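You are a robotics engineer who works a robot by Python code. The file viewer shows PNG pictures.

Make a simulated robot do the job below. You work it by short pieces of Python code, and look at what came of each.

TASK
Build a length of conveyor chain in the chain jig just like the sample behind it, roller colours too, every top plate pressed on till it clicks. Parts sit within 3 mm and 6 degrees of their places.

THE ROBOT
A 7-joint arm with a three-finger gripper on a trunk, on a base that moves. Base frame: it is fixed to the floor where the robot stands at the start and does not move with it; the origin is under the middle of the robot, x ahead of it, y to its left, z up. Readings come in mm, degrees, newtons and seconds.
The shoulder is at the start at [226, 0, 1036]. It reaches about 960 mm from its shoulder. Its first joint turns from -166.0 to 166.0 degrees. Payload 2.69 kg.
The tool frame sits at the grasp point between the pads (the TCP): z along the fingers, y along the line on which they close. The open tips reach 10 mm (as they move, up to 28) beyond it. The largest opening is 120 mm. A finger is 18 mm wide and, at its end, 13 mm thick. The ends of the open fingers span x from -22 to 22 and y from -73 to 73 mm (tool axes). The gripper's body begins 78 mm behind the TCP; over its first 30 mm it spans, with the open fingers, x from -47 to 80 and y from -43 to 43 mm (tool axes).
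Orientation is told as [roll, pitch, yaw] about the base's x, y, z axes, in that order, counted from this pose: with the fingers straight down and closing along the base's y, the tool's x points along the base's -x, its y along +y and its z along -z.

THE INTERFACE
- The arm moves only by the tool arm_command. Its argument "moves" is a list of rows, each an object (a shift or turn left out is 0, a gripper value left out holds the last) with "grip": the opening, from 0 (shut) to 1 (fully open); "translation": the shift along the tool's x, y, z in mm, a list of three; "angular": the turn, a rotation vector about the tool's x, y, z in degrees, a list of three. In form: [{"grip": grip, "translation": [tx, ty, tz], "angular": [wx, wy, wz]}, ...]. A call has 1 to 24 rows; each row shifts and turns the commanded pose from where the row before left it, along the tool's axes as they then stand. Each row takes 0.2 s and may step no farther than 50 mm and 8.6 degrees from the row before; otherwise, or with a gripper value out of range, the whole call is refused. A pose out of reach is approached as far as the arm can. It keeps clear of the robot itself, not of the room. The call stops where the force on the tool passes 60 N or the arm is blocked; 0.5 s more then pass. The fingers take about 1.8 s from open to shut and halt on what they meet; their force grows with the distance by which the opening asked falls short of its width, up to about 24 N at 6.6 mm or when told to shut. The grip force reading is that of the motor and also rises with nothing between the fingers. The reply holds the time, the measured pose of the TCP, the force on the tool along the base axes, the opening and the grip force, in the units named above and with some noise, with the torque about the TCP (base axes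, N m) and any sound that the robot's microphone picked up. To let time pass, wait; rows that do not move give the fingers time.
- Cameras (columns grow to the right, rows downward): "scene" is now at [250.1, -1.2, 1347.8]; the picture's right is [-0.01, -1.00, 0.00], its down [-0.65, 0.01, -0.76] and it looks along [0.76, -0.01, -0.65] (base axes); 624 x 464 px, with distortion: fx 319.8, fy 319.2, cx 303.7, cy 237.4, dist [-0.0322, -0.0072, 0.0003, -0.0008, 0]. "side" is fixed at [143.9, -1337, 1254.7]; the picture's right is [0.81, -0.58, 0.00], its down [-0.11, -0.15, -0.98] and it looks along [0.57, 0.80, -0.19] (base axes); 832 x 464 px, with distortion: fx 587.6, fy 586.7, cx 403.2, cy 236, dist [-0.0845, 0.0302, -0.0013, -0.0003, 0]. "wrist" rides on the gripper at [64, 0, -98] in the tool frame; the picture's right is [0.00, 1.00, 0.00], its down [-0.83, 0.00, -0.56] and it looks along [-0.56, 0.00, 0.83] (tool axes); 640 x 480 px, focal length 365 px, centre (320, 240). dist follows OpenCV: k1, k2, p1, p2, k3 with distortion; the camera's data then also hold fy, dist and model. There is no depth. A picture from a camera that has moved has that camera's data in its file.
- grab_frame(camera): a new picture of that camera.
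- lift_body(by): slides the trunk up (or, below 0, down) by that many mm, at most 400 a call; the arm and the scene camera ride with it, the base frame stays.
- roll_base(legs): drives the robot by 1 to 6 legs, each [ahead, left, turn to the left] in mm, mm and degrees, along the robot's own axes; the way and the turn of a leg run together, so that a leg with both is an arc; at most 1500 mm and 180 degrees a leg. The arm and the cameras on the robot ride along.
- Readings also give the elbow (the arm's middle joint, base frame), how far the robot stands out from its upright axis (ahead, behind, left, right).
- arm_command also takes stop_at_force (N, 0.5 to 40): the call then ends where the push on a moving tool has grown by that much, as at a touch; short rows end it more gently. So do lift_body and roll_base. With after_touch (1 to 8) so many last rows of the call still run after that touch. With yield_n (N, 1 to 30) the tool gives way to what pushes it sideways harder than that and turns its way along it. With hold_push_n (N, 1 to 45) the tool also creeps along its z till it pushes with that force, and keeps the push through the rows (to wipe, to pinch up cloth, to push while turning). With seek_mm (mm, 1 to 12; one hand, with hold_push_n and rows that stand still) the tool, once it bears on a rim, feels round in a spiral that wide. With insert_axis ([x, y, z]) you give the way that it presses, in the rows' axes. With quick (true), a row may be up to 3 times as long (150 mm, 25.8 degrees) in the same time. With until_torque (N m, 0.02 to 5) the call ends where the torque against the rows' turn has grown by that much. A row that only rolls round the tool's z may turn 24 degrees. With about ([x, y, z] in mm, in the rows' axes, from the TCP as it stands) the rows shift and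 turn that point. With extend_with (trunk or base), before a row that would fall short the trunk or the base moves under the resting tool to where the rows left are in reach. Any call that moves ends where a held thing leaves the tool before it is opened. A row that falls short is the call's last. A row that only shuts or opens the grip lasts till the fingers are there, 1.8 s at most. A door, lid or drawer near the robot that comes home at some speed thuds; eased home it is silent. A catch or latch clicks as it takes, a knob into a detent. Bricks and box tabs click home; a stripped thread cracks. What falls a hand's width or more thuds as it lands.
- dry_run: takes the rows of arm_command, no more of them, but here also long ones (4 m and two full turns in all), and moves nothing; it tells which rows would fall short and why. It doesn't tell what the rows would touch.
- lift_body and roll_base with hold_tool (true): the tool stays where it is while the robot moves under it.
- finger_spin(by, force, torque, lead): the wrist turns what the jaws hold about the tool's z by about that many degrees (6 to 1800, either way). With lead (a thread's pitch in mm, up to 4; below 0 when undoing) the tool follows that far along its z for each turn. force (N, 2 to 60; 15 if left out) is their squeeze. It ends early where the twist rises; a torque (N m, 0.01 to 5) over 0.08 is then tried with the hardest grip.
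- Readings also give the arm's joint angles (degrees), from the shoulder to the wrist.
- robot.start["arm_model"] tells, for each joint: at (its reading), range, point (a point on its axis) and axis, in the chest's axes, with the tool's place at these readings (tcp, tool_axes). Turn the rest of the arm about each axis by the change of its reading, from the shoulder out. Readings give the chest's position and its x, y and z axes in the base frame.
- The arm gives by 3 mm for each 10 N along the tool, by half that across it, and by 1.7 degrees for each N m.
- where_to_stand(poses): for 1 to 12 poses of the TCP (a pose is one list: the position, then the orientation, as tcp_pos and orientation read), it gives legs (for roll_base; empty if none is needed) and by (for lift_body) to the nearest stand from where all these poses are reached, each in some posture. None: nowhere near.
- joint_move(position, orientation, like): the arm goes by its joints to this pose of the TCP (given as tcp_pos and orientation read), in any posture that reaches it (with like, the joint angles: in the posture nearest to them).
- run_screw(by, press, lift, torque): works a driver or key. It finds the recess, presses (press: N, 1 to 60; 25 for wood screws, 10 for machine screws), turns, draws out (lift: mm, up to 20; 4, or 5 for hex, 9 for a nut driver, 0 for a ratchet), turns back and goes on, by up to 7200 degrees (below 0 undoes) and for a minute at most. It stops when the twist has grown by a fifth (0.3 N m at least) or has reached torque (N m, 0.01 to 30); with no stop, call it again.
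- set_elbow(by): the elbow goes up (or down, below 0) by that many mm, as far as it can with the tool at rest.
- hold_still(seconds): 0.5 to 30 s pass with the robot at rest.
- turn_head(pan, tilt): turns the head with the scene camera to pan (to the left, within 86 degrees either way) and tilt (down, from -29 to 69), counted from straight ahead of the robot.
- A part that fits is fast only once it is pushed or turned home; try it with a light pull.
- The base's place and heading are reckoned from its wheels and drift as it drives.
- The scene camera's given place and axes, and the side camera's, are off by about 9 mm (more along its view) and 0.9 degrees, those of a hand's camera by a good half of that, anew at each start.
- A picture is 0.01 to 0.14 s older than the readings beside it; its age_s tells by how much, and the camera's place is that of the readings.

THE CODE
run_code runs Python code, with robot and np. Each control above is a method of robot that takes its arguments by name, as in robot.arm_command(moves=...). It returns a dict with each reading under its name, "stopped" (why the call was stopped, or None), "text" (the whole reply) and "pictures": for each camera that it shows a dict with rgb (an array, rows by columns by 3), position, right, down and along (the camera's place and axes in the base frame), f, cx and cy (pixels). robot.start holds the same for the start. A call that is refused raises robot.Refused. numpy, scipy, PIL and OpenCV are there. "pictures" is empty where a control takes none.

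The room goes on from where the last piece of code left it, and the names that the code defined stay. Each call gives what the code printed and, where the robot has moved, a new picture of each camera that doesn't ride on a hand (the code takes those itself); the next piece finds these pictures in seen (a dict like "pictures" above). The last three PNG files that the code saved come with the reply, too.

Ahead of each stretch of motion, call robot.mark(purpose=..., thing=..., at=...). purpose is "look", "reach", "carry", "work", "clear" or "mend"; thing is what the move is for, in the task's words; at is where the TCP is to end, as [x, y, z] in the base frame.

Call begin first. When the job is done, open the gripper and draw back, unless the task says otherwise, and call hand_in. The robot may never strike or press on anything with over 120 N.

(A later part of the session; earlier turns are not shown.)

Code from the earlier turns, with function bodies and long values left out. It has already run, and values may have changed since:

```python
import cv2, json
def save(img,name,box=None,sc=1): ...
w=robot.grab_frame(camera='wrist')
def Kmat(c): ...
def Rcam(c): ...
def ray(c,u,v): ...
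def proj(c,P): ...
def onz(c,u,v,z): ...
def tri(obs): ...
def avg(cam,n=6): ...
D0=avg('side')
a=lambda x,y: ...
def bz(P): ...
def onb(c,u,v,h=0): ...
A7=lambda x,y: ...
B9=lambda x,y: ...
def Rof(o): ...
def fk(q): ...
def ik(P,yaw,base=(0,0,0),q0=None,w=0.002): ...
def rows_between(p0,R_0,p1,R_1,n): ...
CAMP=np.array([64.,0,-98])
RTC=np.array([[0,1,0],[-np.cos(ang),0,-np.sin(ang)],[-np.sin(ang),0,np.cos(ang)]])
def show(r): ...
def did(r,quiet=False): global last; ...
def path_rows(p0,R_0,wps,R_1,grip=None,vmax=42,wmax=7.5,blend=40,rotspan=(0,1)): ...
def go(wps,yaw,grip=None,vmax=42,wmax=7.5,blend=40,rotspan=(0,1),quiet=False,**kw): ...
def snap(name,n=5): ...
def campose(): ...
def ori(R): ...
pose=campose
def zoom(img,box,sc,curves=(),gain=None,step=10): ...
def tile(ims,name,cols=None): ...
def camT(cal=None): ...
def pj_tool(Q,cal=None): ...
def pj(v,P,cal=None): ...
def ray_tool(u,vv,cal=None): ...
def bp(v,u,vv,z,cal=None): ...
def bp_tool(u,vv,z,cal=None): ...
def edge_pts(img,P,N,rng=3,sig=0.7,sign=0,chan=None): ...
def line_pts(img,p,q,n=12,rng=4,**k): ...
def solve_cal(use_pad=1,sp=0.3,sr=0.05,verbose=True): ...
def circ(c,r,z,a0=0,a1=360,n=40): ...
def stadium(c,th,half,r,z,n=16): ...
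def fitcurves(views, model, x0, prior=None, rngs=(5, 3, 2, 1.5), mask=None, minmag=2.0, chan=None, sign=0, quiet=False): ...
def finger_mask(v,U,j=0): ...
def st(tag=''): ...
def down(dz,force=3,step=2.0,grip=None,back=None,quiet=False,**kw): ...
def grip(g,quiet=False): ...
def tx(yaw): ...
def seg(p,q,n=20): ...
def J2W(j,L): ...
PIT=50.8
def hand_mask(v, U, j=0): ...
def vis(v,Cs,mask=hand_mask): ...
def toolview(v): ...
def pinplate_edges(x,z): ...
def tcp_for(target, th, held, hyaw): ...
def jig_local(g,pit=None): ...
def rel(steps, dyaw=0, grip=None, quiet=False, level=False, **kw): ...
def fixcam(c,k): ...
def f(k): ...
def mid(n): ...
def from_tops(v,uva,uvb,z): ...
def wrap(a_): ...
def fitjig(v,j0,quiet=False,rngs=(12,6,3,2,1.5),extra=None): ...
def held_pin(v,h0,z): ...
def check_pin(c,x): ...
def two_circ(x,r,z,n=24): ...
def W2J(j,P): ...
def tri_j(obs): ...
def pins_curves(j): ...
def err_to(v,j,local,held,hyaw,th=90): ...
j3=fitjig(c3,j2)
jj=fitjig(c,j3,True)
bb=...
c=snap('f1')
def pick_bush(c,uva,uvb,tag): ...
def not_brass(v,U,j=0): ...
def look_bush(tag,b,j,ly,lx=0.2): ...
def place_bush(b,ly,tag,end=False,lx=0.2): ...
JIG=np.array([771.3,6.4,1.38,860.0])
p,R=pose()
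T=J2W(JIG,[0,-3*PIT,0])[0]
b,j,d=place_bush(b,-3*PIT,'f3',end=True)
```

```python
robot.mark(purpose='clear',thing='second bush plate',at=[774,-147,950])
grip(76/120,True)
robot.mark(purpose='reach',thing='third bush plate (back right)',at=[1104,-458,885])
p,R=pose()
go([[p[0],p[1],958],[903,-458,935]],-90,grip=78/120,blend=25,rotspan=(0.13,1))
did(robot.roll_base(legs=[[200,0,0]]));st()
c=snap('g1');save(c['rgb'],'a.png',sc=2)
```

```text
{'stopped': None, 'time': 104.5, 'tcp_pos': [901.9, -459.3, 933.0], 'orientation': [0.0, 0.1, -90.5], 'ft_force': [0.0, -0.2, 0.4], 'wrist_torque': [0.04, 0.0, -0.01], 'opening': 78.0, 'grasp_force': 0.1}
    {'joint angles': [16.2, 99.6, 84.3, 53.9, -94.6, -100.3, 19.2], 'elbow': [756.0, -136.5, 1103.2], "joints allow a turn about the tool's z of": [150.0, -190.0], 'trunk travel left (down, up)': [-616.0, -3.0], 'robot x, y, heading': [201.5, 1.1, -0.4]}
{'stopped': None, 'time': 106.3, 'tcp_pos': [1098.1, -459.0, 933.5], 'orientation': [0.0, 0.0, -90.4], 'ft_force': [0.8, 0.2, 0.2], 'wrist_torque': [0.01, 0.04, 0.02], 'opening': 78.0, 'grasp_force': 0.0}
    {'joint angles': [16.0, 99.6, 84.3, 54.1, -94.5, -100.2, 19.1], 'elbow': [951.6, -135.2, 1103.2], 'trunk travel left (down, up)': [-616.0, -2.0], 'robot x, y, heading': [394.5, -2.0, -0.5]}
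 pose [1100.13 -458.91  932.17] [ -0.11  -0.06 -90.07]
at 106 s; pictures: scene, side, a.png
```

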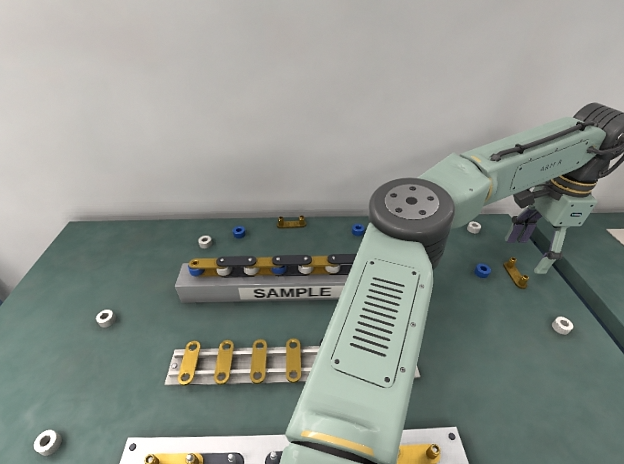

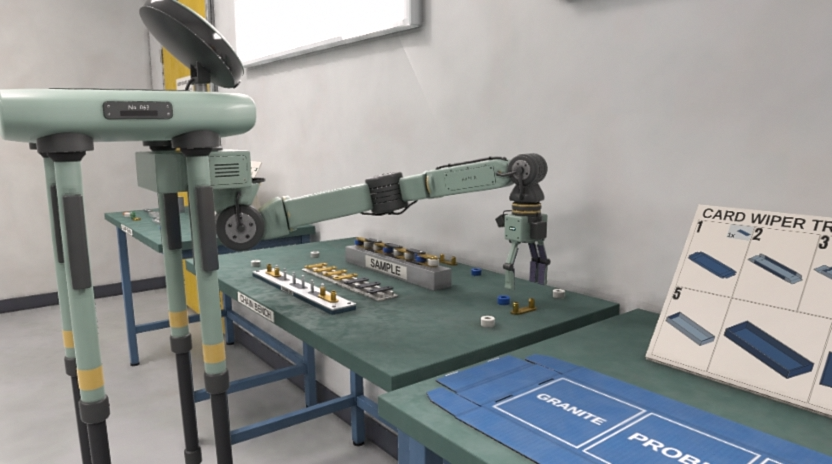

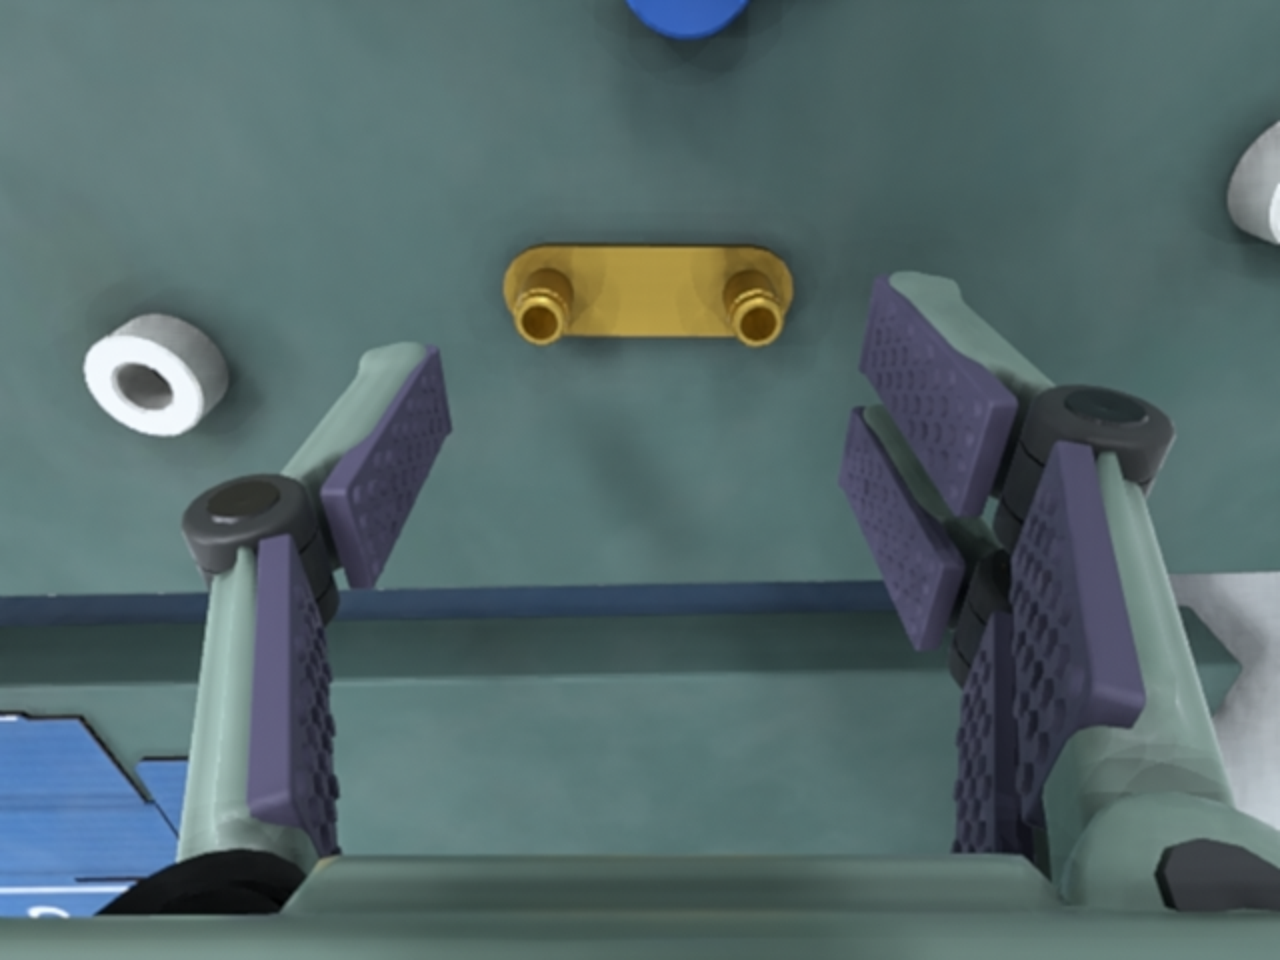

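```python
print('wR',bp(c,71.5,192.5,862.5))
b=pick_bush(c,(378.7,162),(270.3,161.3),'g2')
robot.mark(purpose='carry',thing='third bush plate onto the pins right of the middle',at=[772,-44,899])
p,R=pose()
go([[p[0],p[1],955],[1040,-390,955]],-70,blend=30,rotspan=(0.3,1),quiet=True)
did(robot.roll_base(legs=[[-195,0,0]]),True);st()
T=J2W(JIG,[0,-PIT,0])[0]
go([[T[0],T[1]-1,950]],JIG[2]+b[2]-90);st()
v,j,d,dy,HB=look_bush('g3',b,JIG,-PIT)
tile([zoom(v['rgb'],(20,60,620,240),2.4,[(pj(v,C),'red') for C in pins_curves(j)]+[(pj_tool(C),'lime') for C in two_circ(b,4.12,b[3])],step=20)],'a.png')
```

```text
wR [ 971.23 -479.6   862.5 ]
fit [1100.17 -460.07   -0.47  869.55] n 48 med 0.05
fit [1100.13 -459.7    -0.44  850.65] n 58 med 0.08
 pose [1101.22 -459.64  892.46] [ -0.03   0.03 -90.66]
fit [1101.36 -460.59   -0.48  870.83] n 48 med 0.15
in tool [-0.96  0.16 21.63] 0.1718605641038522
{'stopped': None, 'time': 108.5, 'tcp_pos': [1100.3, -462.5, 885.3], 'orientation': [-0.1, 0.1, -91.0], 'ft_force': [0.1, -0.3, 0.2], 'wrist_torque': [-0.04, 0.04, 0.0], 'opening': 61.8, 'grasp_force': 23.4}
    {'joint angles': [15.1, 95.3, 85.0, 56.8, -91.9, -97.2, 18.5], 'elbow': [958.8, -131.2, 1074.8], "joints allow a turn about the tool's z of": [150.0, -190.0], 'trunk travel left (down, up)': [-616.0, -2.0], 'robot x, y, heading': [398.2, -2.0, -0.2]}
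fit [ 0.07  0.77 90.82 14.97] n 48 med 0.17
 pose [ 842.95 -389.05  954.1 ] [  0.44   0.27 -69.99]
{'stopped': None, 'time': 114.7, 'tcp_pos': [770.9, -46.7, 951.5], 'orientation': [-0.2, 0.2, 1.7], 'ft_force': [0.0, -0.6, -1.2], 'wrist_torque': [0.01, 0.02, 0.0], 'opening': 61.8, 'grasp_force': 22.8}
    {'joint angles': [-59.9, 103.2, 70.7, 127.5, -112.6, -96.6, -73.3], 'elbow': [625.6, 281.3, 1131.2], "joints allow a turn about the tool's z of": [250.0, -100.0], 'trunk travel left (down, up)': [-616.0, -3.0], 'robot x, y, heading': [194.7, -1.4, -0.2]}
 pose [770.19 -46.53 951.48] [-0.19  0.1   2.06]
fit [769.51   4.67   1.29 859.4 ] n 194 med 0.11
  target-held [  0.9   -0.23 -54.12] dyaw 0.05 tilt [-0.19  0.1 ]
at 115 s; pictures: scene, side, b.png, c.png, a.png
```

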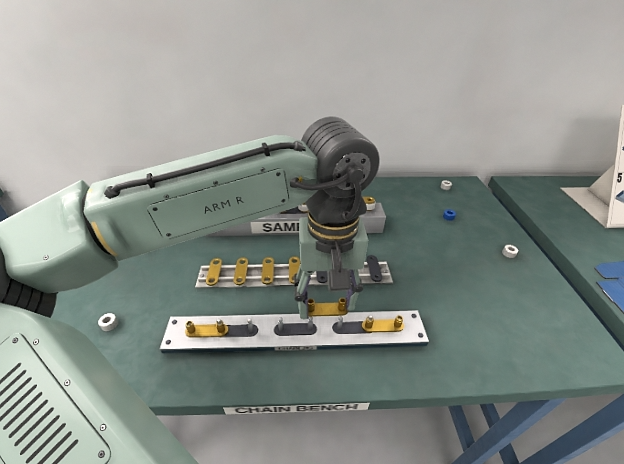

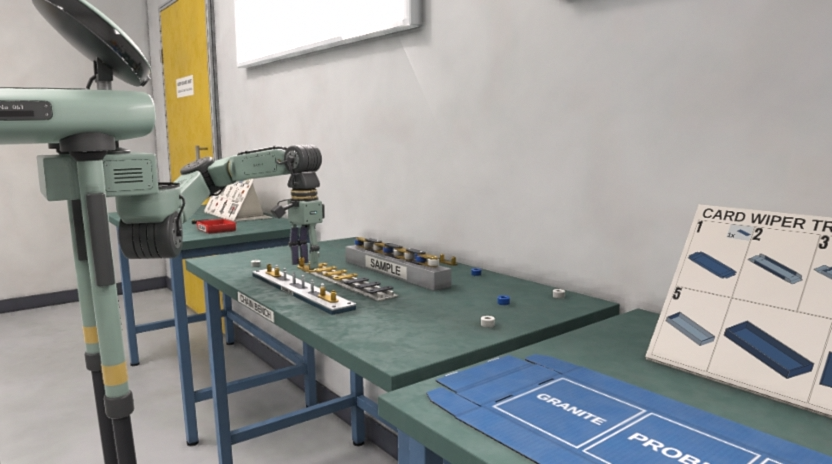

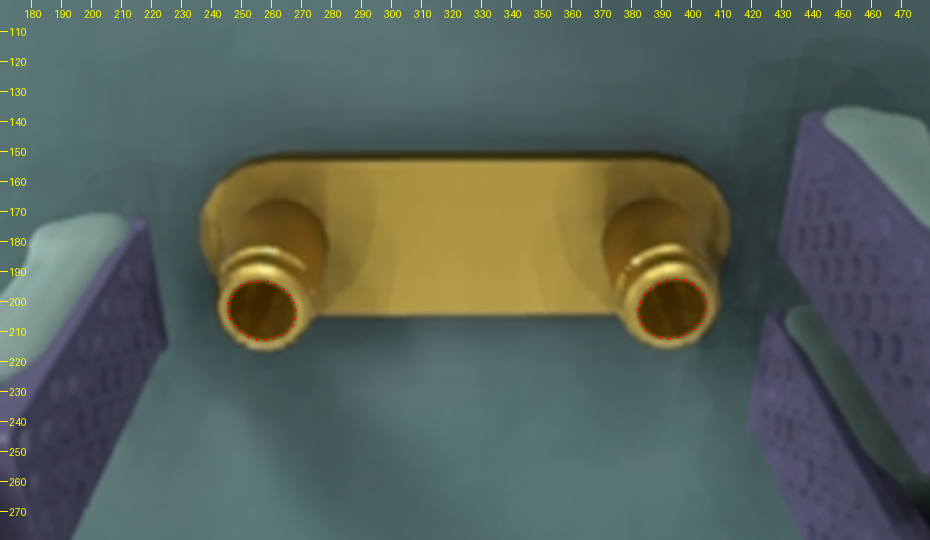

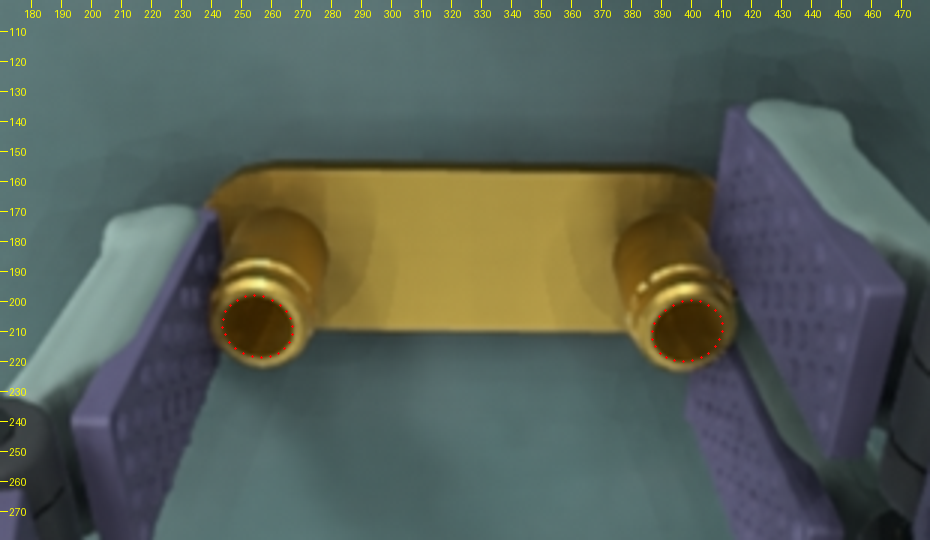

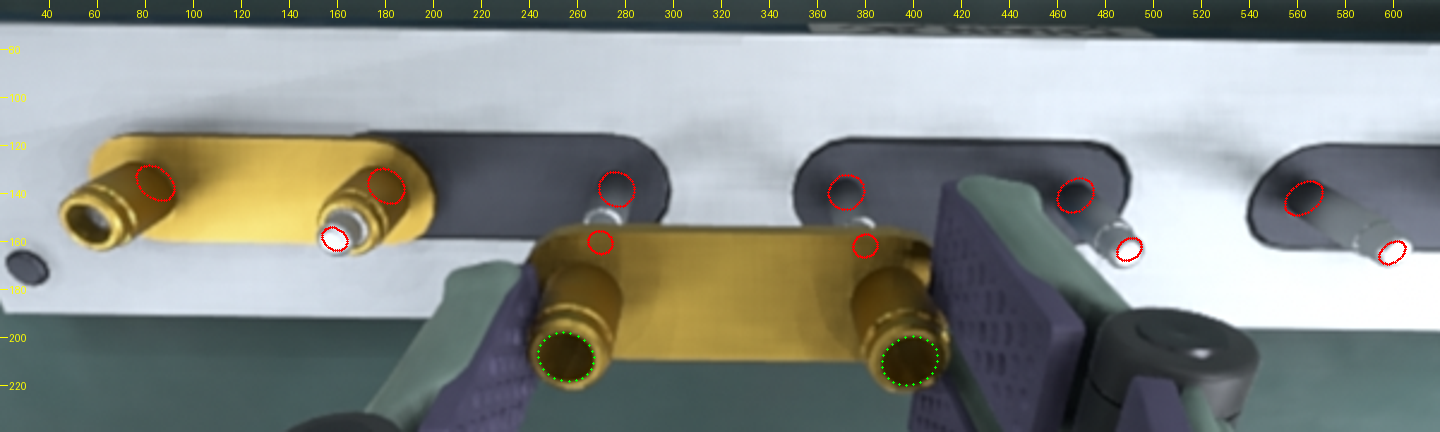

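```python
GAIN=0.65
def place_bush(b,ly,tag,lx=0.1):
    v=snap(tag+'h');b=fitcurves([toolview(v)],lambda x:two_circ(x,4.12,x[3]),b,rngs=(3,2,1.5))
    v,j,d,dy,HB=look_bush(tag+'0',b,JIG,ly,lx)
    assert np.hypot(*d[:2])<9
    T,yaw=tcp_for(J2W(j,[lx,ly,35])[0],j[2]+90,HB,b[2])
    go([T],yaw,vmax=10,quiet=True)
    v,j,d,dy,HB=look_bush(tag+'1',b,j,ly,lx)
    assert np.hypot(*d[:2])<3
    n=int((-d[2]+4)/2.5)+1
    r=rel([[d[0]*GAIN,d[1]*GAIN,-0.5],[0,0,-1]]+[[0,0,-2.5]]*n,dyaw=dy*GAIN if abs(dy)>0.3 else 0,stop_at_force=8)
    v,j,d,dy,HB=look_bush(tag+'3',b,j,ly,lx)
    save(v['rgb'],'a.png',(100,60,560,300),3)
    return b,j,d
b,j,d=place_bush(b,-PIT,'g4')
```

```text
fit [-0.09  0.75 90.85 15.19] n 47 med 0.12
fit [769.51   4.67   1.29 859.4 ] n 194 med 0.12
  target-held [  0.65  -0.21 -53.9 ] dyaw 0.08 tilt [-0.19  0.1 ]
fit [771.29   5.61   1.35 859.81] n 161 med 0.1
  target-held [ -2.42  -0.29 -35.68] dyaw -0.35 tilt [-0.12 -0.16]
{'stopped': "stopped in row 18: the force on the tool changed by as much as was asked; the commanded pose now lies on the row's line, as far along as the tool got", 'time': 120.5, 'tcp_pos': [771.4, -47.0, 899.2], 'orientation': [0.1, -0.1, 1.9], 'ft_force': [0.5, 0.3, -0.5], 'wrist_torque': [0.0, -0.06, -0.03], 'opening': 61.8, 'grasp_force': 23.1}
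    {'joint angles': [-59.8, 100.0, 77.5, 130.7, -105.5, -92.9, -74.6], 'elbow': [632.8, 286.5, 1109.6], "joints allow a turn about the tool's z of": [250.0, -100.0], 'trunk travel left (down, up)': [-615.0, -2.0], 'robot x, y, heading': [194.7, -1.4, -0.2], 'stopped in row 18': "the force on the tool changed by as much as was asked; the commanded pose now lies on the row's line, as far along as the tool got"}
fit [770.33   4.65   1.24 859.28] n 114 med 0.09
  target-held [-0.46  0.38 -1.9 ] dyaw -0.03 tilt [ 0.27 -0.24]
at 121 s; pictures: scene, side, a.png
```

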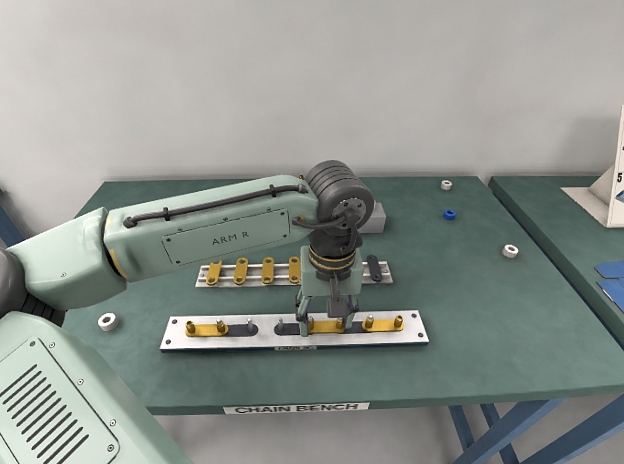

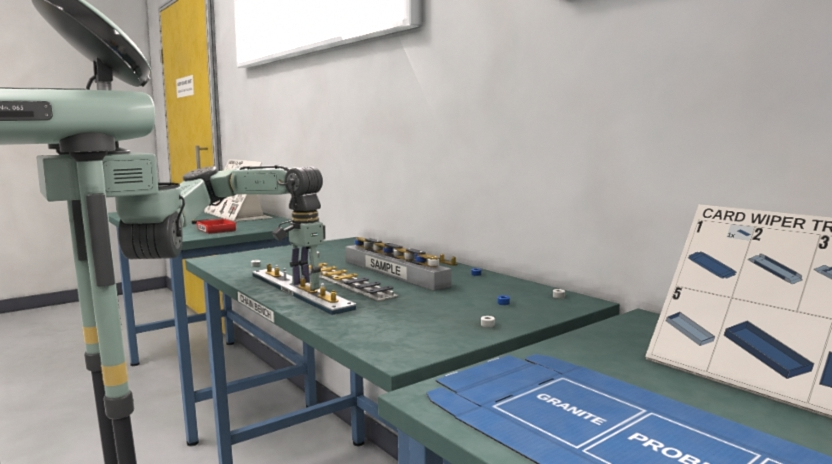

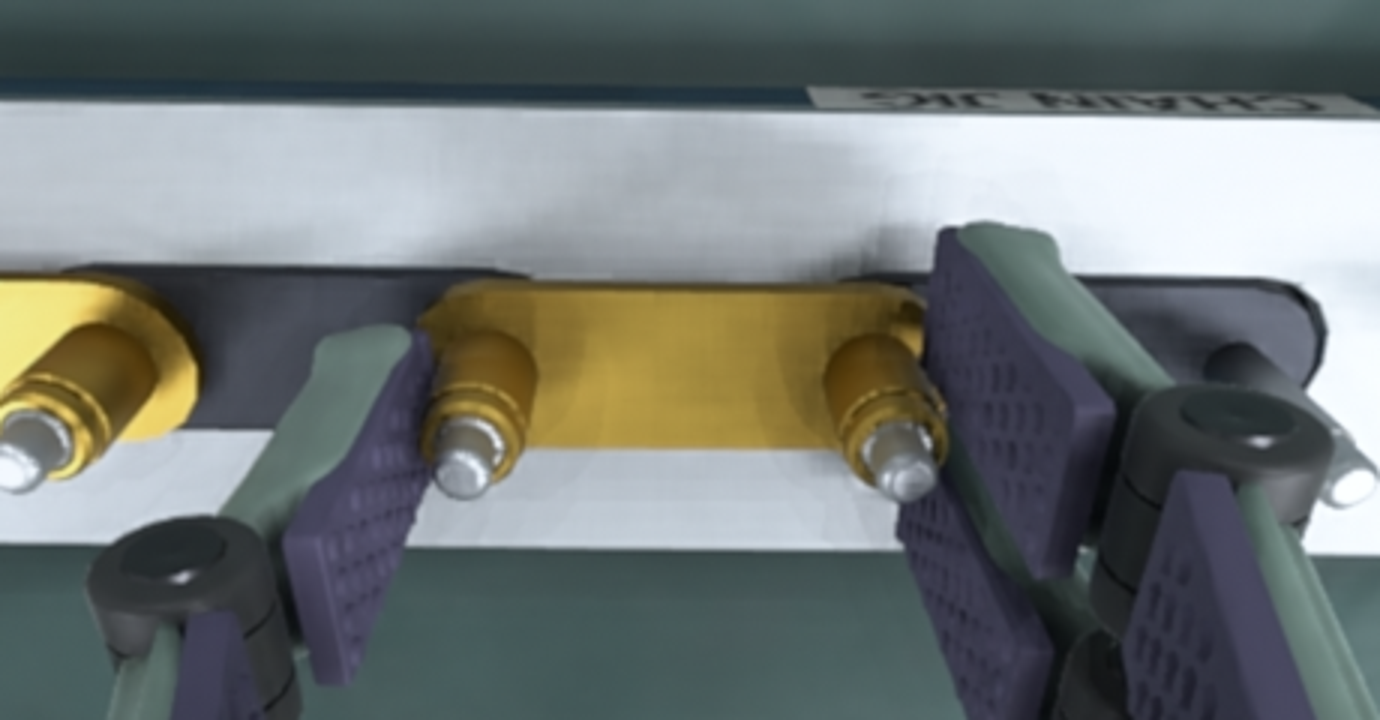

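```python
w0=dict(w['pictures']['wrist']);U,_,Vt=np.linalg.svd(Rcam(w0));w0['Rt']=(U@Vt).T@RTC;w0['pt']=np.array(w0['position'])-w0['Rt']@CAMP
tile([zoom(w0['rgb'],(300,280,520,370),5),zoom(D0['rgb'],(200,320,420,464),5)],'a.png',1)
for u,vv in[(330,304),(480,302)]: print(bp(w0,u,vv,0))
```

```text
[1327.35 -380.64    0.  ]
[1312.99  279.4     0.  ]
at 121 s; pictures: a.png
```

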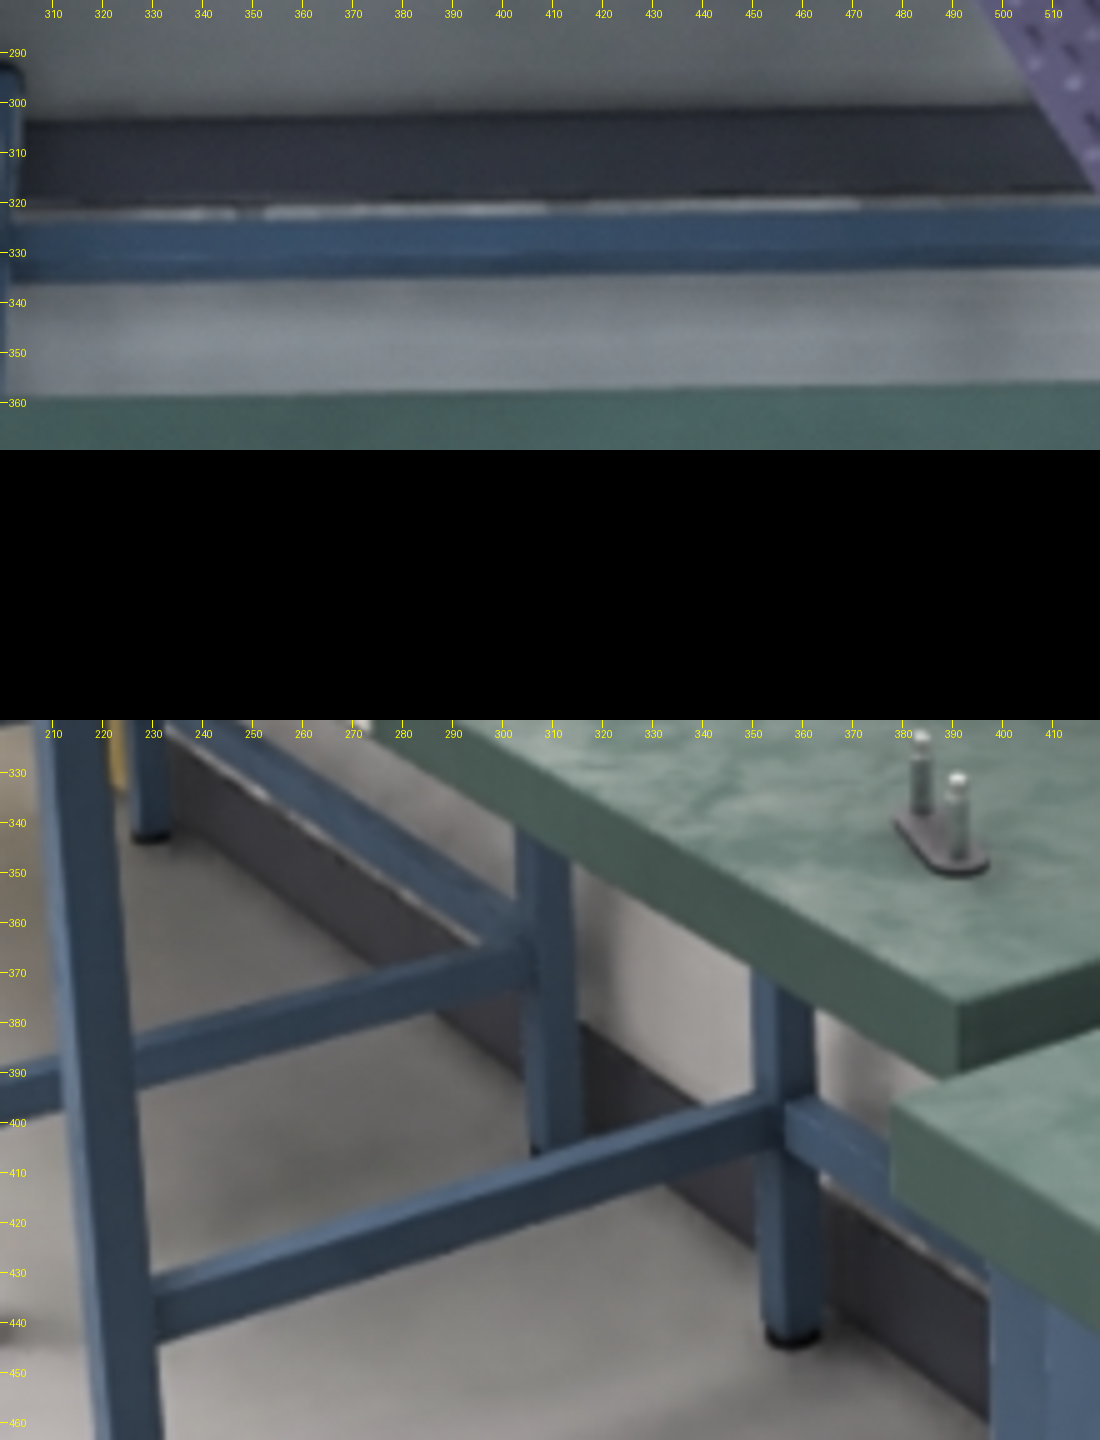

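```python
def go(wps,yaw,grip=None,vmax=42,wmax=7.5,blend=40,rotspan=(0,1),quiet=False,pitch=0,roll=0,**kw):
    p0,R_0=pose()
    rows=path_rows(p0,R_0,wps,Rof([roll,pitch,yaw]),grip,vmax,wmax,blend,rotspan)
    for i in range(0,len(rows),24):
        d=robot.dry_run(moves=rows[i:i+24])
        if 'every row is in reach' not in d['text']:
            print('DRY:',d['text']);raise RuntimeError('not in reach')
        r=did(robot.arm_command(moves=rows[i:i+24],**kw),quiet)
        if r['stopped']: print('STOPPED',r['stopped']);break
    return r
robot.mark(purpose='clear',thing='third bush plate',at=[771,-47,950])
grip(76/120,True)
robot.mark(purpose='reach',thing='fourth bush plate (by the wall)',at=[1267,17,886])
p,R=pose()
go([[p[0],p[1],965],[1070,17,985]],6,grip=78/120,blend=25,rotspan=(0.2,1),pitch=-6)
did(robot.roll_base(legs=[[190,0,0]]));st()
c=snap('h1');save(c['rgb'],'a.png',sc=2)
```

```text
{'stopped': None, 'time': 124.0, 'tcp_pos': [1070.1, 14.8, 984.6], 'orientation': [-0.2, -5.8, 5.6], 'ft_force': [-1.9, 0.3, 0.4], 'wrist_torque': [-0.01, 0.01, 0.02], 'opening': 78.2, 'grasp_force': 0.1}
    {'joint angles': [-34.5, 104.1, 82.1, 63.6, -95.9, -98.5, -36.4], 'elbow': [727.1, 166.5, 1130.9], "joints allow a turn about the tool's z of": [200.0, -140.0], 'trunk travel left (down, up)': [-615.0, -2.0], 'robot x, y, heading': [194.7, -1.4, -0.2]}
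{'stopped': None, 'time': 125.8, 'tcp_pos': [1262.1, 10.7, 983.5], 'orientation': [-0.1, -6.0, 5.6], 'ft_force': [-0.3, -0.6, -1.0], 'wrist_torque': [0.01, 0.01, 0.0], 'opening': 78.2, 'grasp_force': 0.0}
    {'joint angles': [-34.6, 104.1, 82.1, 63.8, -95.9, -98.4, -36.5], 'elbow': [922.6, 164.6, 1132.5], 'trunk travel left (down, up)': [-616.0, -2.0], 'robot x, y, heading': [389.6, -3.2, -0.2]}
 pose [1260.93   12.09  983.95] [-0.09 -5.94  5.79]
at 126 s; pictures: scene, side, a.png
```

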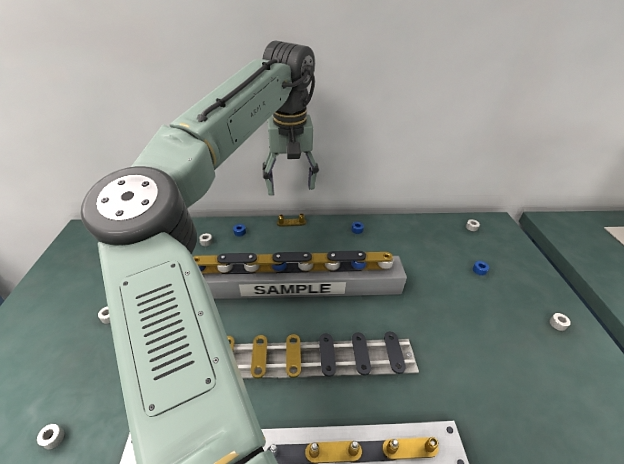

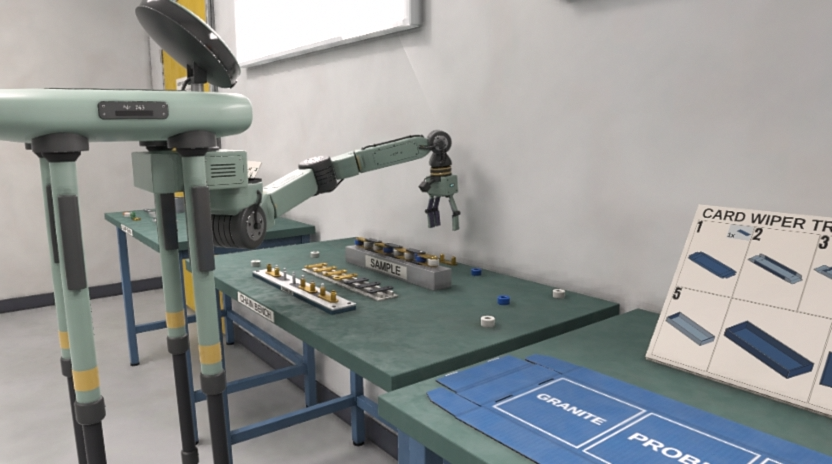

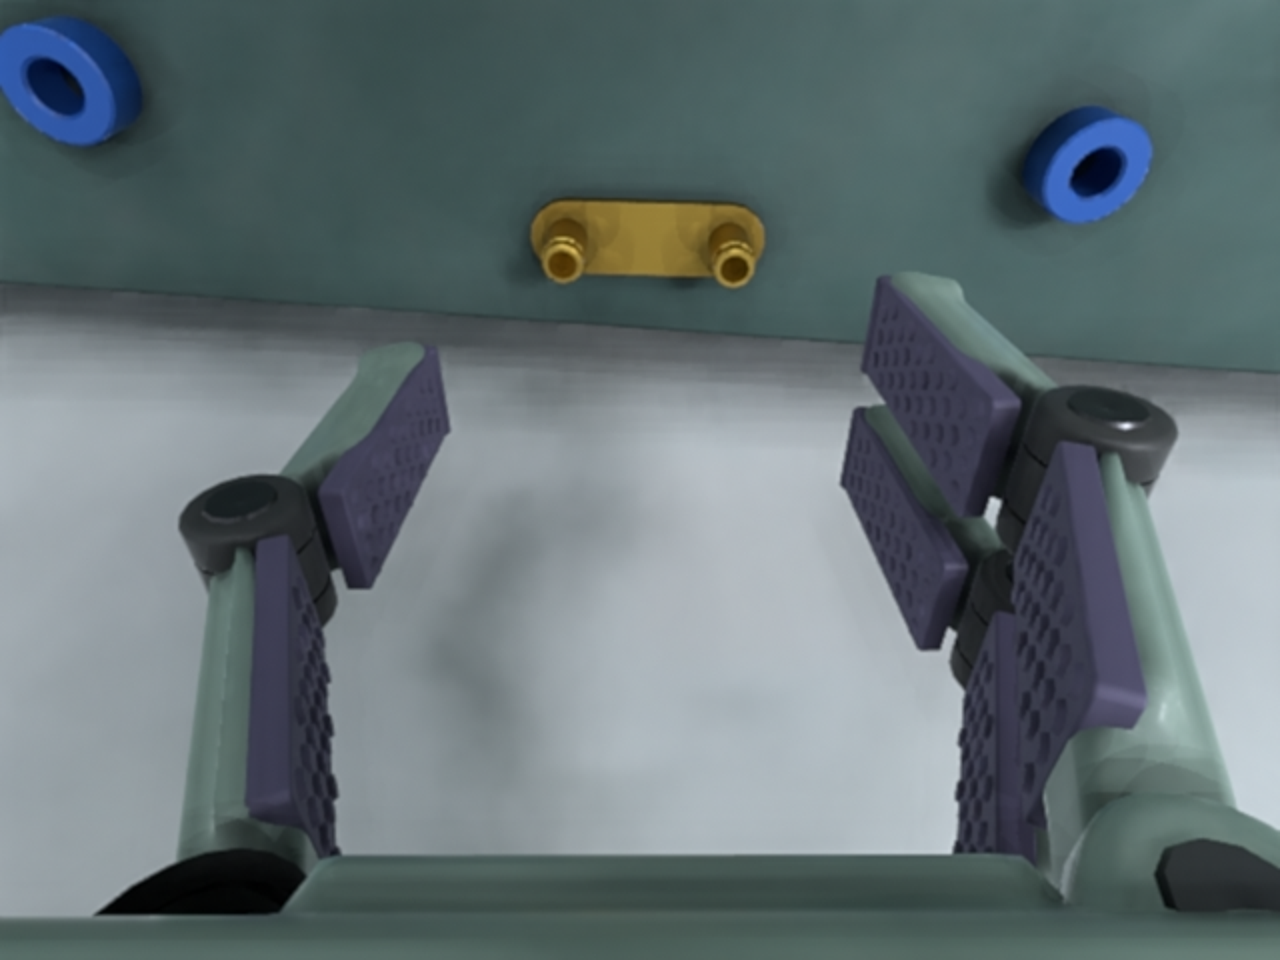

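```python
m,th,L=from_tops(c,(367,134.7),(281,132),870)
x=fitcurves([c],lambda x:two_circ(x,4.12,x[3]),[m[0],m[1],th,870],rngs=(3,2,1.5))
x2=fitcurves([c],lambda x:[stadium(x[:2],x[2],25.0,11.55,x[3])],[x[0],x[1],x[2],x[3]-20],mask=hand_mask,rngs=(3,2,1.5))
print('blB1',bp(c,548,85.5,862.5),'blB2',bp(c,27,42.5,862.5),'edge',bp(c,320,163.5,848))
yaw=x2[2]-90;Rg=Rof([0,-6,yaw]);T=np.r_[(x[:2]+x2[:2])/2,870]-Rg@[-7.3,0,15];print(T,yaw)
go([T+[0,0,35],T+[0,0,5]],yaw,pitch=-6,vmax=25,blend=12,stop_at_force=10);st()
v=snap('h2')
x=fitcurves([v],lambda x:two_circ(x,4.12,x[3]),x,rngs=(6,4,2,1.5))
e=v['Rt'].T@(np.r_[x[:2],x[3]]-v['pt']);dy=(x[2]-90-ori(v['Rt'])[2]+90)%180-90;print('in tool',e,dy)
tile([zoom(v['rgb'],(170,100,480,280),3,vis(v,two_circ(x,4.12,x[3])))],'b.png')
```

```text
fit [1277.61   14.28   94.12  869.49] n 48 med 0.11
fit [1276.8    14.12   94.24  851.51] n 57 med 0.11
blB1 [1240.25  136.85  862.5 ] blB2 [1246.9  -145.23  862.5 ] edge [1309.21   15.14  848.  ]
[1268.4    13.54  884.15] 4.242528373156944
{'stopped': None, 'time': 130.6, 'tcp_pos': [1267.3, 14.6, 891.8], 'orientation': [-0.1, -5.8, 3.9], 'ft_force': [0.1, 0.8, 0.3], 'wrist_torque': [0.01, 0.05, -0.05], 'opening': 78.2, 'grasp_force': 0.0}
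    {'joint angles': [-36.1, 96.7, 85.8, 68.2, -91.2, -91.7, -36.7], 'elbow': [924.3, 176.9, 1080.9], "joints allow a turn about the tool's z of": [200.0, -130.0], 'trunk travel left (down, up)': [-616.0, -2.0], 'robot x, y, heading': [387.5, -2.7, -0.4]}
 pose [1267.72   14.33  892.55] [-0.07 -6.02  4.3 ]
fit [1277.81   14.69   94.26  871.  ] n 48 med 0.05
in tool [-7.78 -0.37 22.49] -0.04616958402168336
at 131 s; pictures: scene, side, b.png
```

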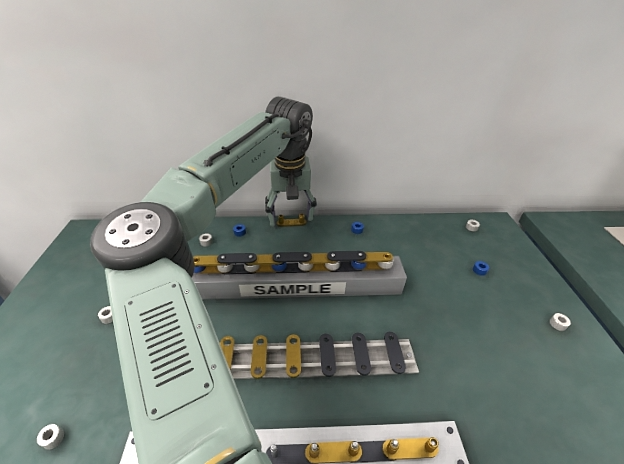

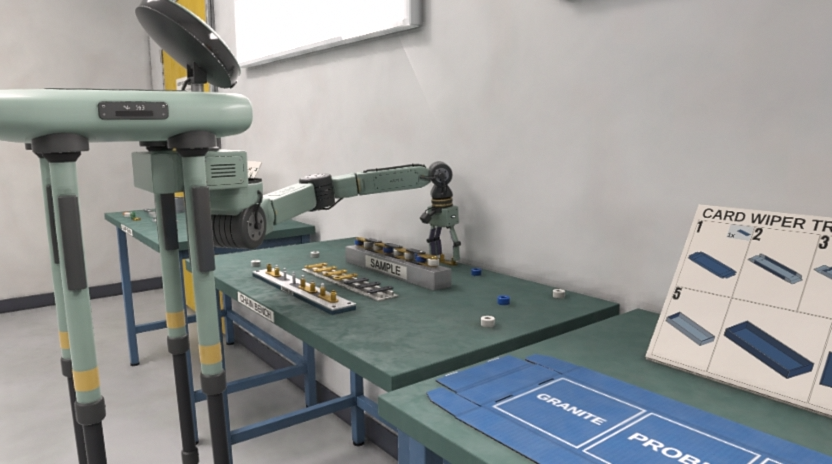

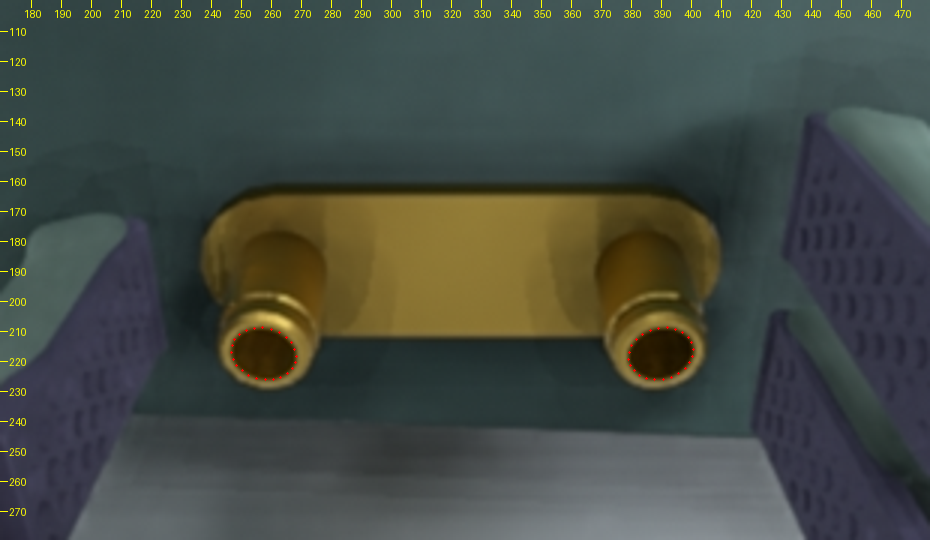

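```python
r=did(robot.arm_command(moves=[{'translation':[-0.3,-0.3,4],'grip':74/120},{'translation':[0,0,3.3],'grip':72/120},{'grip':57/120}]));st()
RL=Rof([0,-6,0])
def levelview(v): return {'rgb':v['rgb'],'pt':np.zeros(3),'Rt':RL,'opening':v['opening']}
v=snap('h3');lv=levelview(v);q=RL@[-7.3,0,15]
bl=fitcurves([lv],lambda x:two_circ(x,4.12,x[3]),[q[0],q[1],90,q[2]],rngs=(6,3,2,1.5))
pl=fitcurves([lv],lambda x:[stadium(x[:2],x[2],25.0,11.55,x[3],24)],np.r_[bl[:3],bl[3]-20],mask=hand_mask,rngs=(2,1.5),prior=[2,0.3,2,0.3])
print(RL.T@np.r_[bl[:2],bl[3]])
tile([zoom(v['rgb'],(170,100,480,280),3,[pj(lv,C) for C in two_circ(bl,4.12,bl[3])]+[pj(lv,stadium(pl[:2],pl[2],25,11.55,pl[3]))])],'b.png')
```

```text
{'stopped': None, 'time': 132.3, 'tcp_pos': [1268.4, 14.3, 885.0], 'orientation': [-0.2, -5.8, 3.9], 'ft_force': [0.3, 0.2, 0.0], 'wrist_torque': [-0.01, -0.01, 0.01], 'opening': 63.6, 'grasp_force': 23.2}
    {'joint angles': [-36.1, 96.0, 86.0, 68.2, -90.7, -91.2, -36.7], 'elbow': [928.9, 178.2, 1079.6], "joints allow a turn about the tool's z of": [200.0, -130.0], 'trunk travel left (down, up)': [-616.0, -2.0], 'robot x, y, heading': [387.5, -2.7, -0.4]}
 pose [1268.74   14.38  885.13] [-0.12 -5.77  4.28]
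fit [  8.87   0.04  89.84 -14.33] n 48 med 0.09
fit [  8.45   0.08  89.89 -33.9 ] n 66 med 0.06
[-7.32  0.04 15.18]
at 132 s; pictures: scene, side, b.png
```

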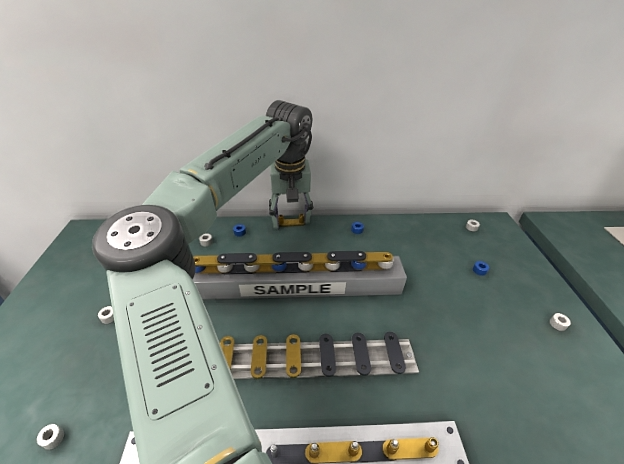

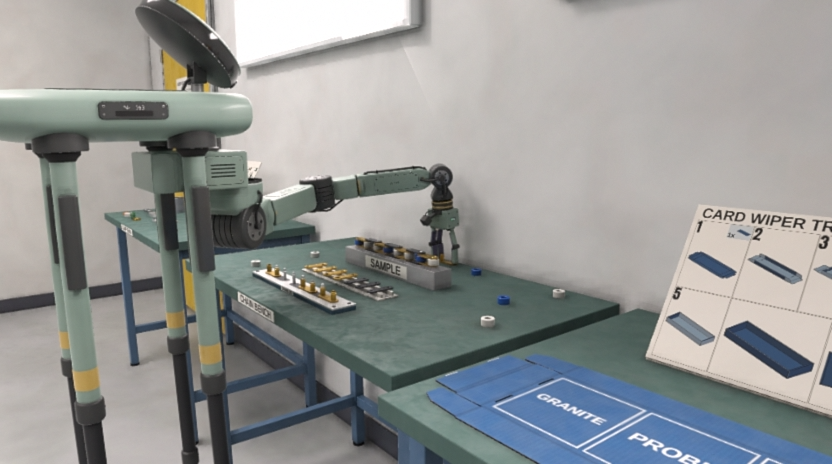

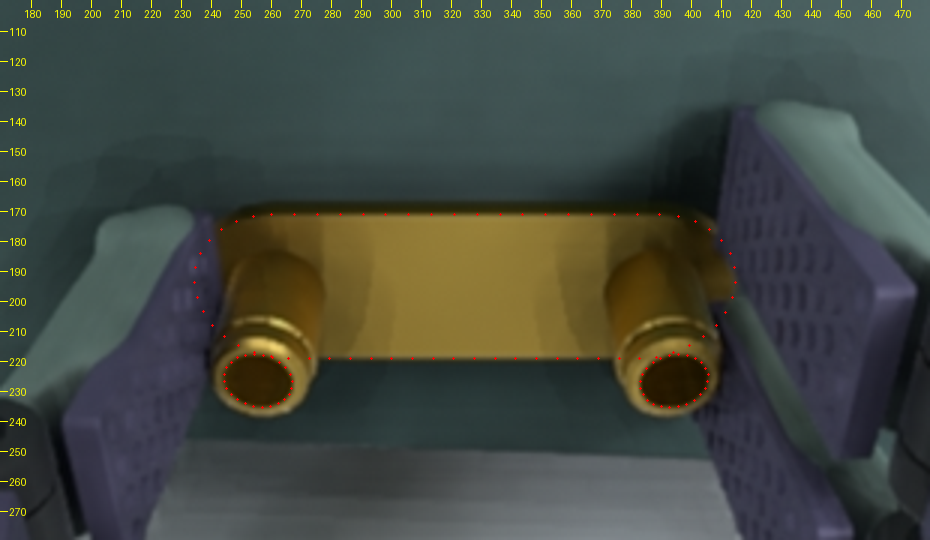

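```python
robot.mark(purpose='carry',thing='fourth bush plate onto the pins left of the middle',at=[761,56,899])
p,R=pose()
go([[p[0]-6,p[1],998],[1180,25,998]],3,pitch=-6,blend=35,quiet=True)
did(robot.roll_base(legs=[[-187,0,0]]),True);st()
T=J2W(JIG,[0,PIT,0])[0]
go([[T[0]+20,T[1],990],[T[0]-9,T[1]-1,950]],JIG[2]+0.1,pitch=-6,blend=30);st()
def look_lean(tag,j,ly,bl):
    v=snap(tag);lv=levelview(v)
    bl=fitcurves([lv],lambda x:two_circ(x,4.12,x[3]),bl,rngs=(3,2,1.5))
    pl=fitcurves([lv],lambda x:[stadium(x[:2],x[2],25.0,11.55,x[3],24)],np.r_[bl[:3],bl[3]-19.7],mask=hand_mask,rngs=(2,1.5),prior=[2,0.3,2,0.1])
    HB=RL.T@np.array([pl[0],bl[1],bl[3]-23]);hy=180-bl[2]
    v['held']=[np.r_[stadium([-6,0],90,25.4,13,36),stadium([-7,0],90,25.4,6,15)]]
    j=fitjig(v,j,extra=not_brass)
    d,dy=err_to(v,j,[0.1,ly,0],HB,hy);return v,j,d,dy,HB,bl
v,j,d,dy,HB,bl=look_lean('h4',JIG,PIT,bl)
tile([zoom(v['rgb'],(20,60,620,260),2.4,[(pj(v,C),'red') for C in pins_curves(j)],step=20)],'a.png')
```

```text
pose [989.74  26.84 998.5 ] [ 0.28 -6.06  3.31]
{'stopped': None, 'time': 138.6, 'tcp_pos': [761.8, 56.9, 950.6], 'orientation': [0.2, -6.1, 1.1], 'ft_force': [0.0, 0.1, -1.4], 'wrist_torque': [0.02, 0.03, 0.02], 'opening': 63.6, 'grasp_force': 23.2}
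    {'joint angles': [-80.1, 101.8, 68.1, 132.9, -108.5, -94.4, -57.6], 'elbow': [514.8, 334.7, 1124.9], "joints allow a turn about the tool's z of": [230.0, -80.0], 'trunk travel left (down, up)': [-616.0, -3.0], 'robot x, y, heading': [196.8, -1.7, -0.2]}
 pose [763.11  57.3  952.26] [ 0.19 -6.03  1.45]
fit [  8.92   0.05  89.86 -14.35] n 48 med 0.06
fit [  8.53   0.06  90.04 -34.06] n 60 med 0.17
fit [771.1    4.28   1.29 861.  ] n 176 med 0.1
  target-held [ -1.59  -2.61 -53.92] dyaw -0.02 tilt [ 0.19 -6.03]
at 139 s; pictures: scene, side, a.png
```

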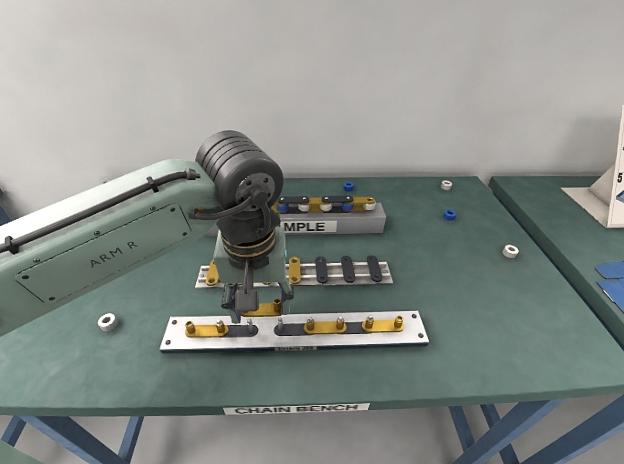

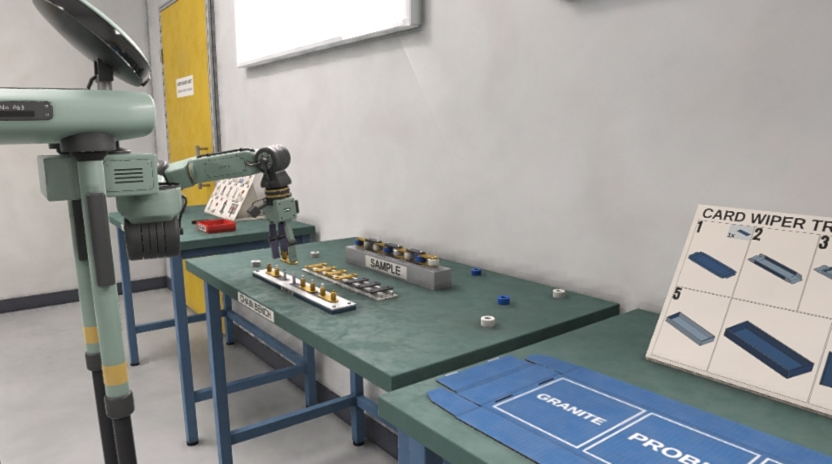

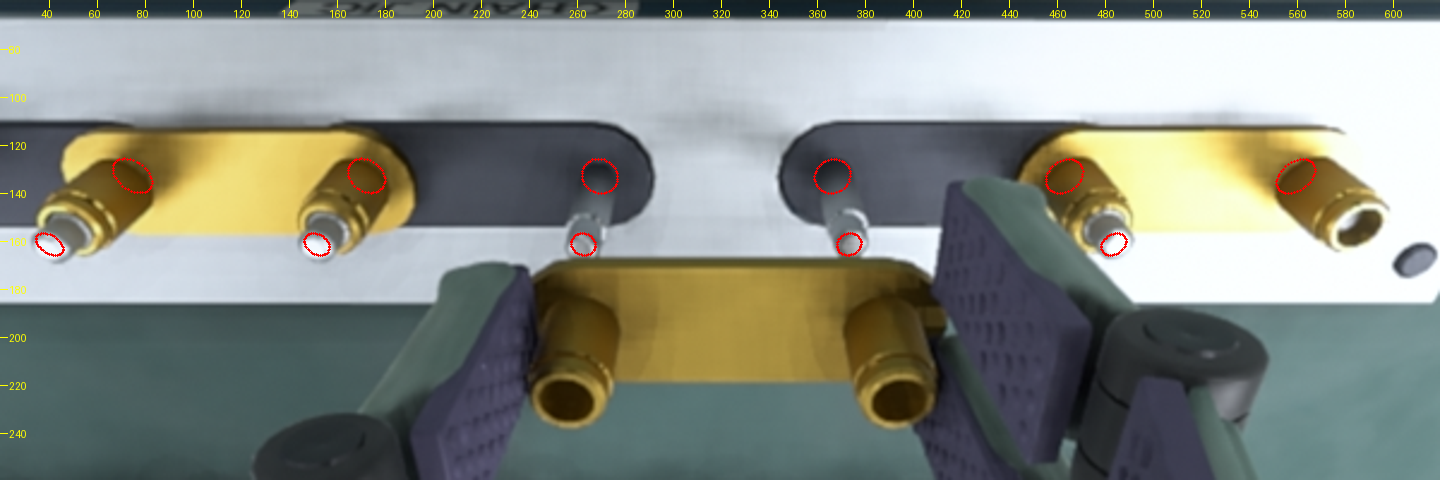

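```python
p,R=pose()
go([p+[d[0],d[1],d[2]+35]],ori(R)[2]+dy,pitch=-6,vmax=10,quiet=True)
v,j,d,dy,HB,bl=look_lean('h5',j,PIT,bl)
assert np.hypot(*d[:2])<3
n=int((-d[2]+4)/2.5)+1
r=rel([[d[0]*GAIN,d[1]*GAIN,-0.5],[0,0,-1]]+[[0,0,-2.5]]*n,dyaw=dy*GAIN if abs(dy)>0.3 else 0,stop_at_force=8)
v,j,d,dy,HB,_=look_lean('h6',j,PIT,bl)
save(v['rgb'],'a.png',(100,60,560,300),3)
```

```text
fit [  8.92   0.05  89.85 -14.34] n 48 med 0.05
fit [  8.55   0.04  89.89 -34.05] n 65 med 0.16
fit [769.22   5.5    1.3  859.95] n 120 med 0.09
  target-held [  0.18   0.22 -35.11] dyaw -0.1 tilt [-0.39 -5.98]
{'stopped': "stopped in row 18: the force on the tool changed by as much as was asked; the commanded pose now lies on the row's line, as far along as the tool got", 'time': 143.9, 'tcp_pos': [760.5, 56.0, 898.6], 'orientation': [-0.3, -6.0, 1.2], 'ft_force': [0.2, 0.2, -2.1], 'wrist_torque': [-0.03, -0.01, -0.03], 'opening': 63.6, 'grasp_force': 22.6}
    {'joint angles': [-80.3, 98.2, 75.4, 136.5, -101.3, -90.6, -59.2], 'elbow': [518.4, 340.3, 1099.9], "joints allow a turn about the tool's z of": [230.0, -110.0], 'trunk travel left (down, up)': [-616.0, -3.0], 'robot x, y, heading': [196.8, -1.7, -0.2], 'stopped in row 18': "the force on the tool changed by as much as was asked; the commanded pose now lies on the row's line, as far along as the tool got"}
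fit [  9.47  -0.03  89.4  -15.15] n 44 med 0.38
fit [  8.99  -0.07  89.8  -34.87] n 66 med 0.21
fit [768.88   5.46   1.24 858.85] n 77 med 0.09
  target-held [-0.57  0.16 -1.18] dyaw 0.33 tilt [-0.28 -6.04]
at 144 s; pictures: scene, side, a.png
```

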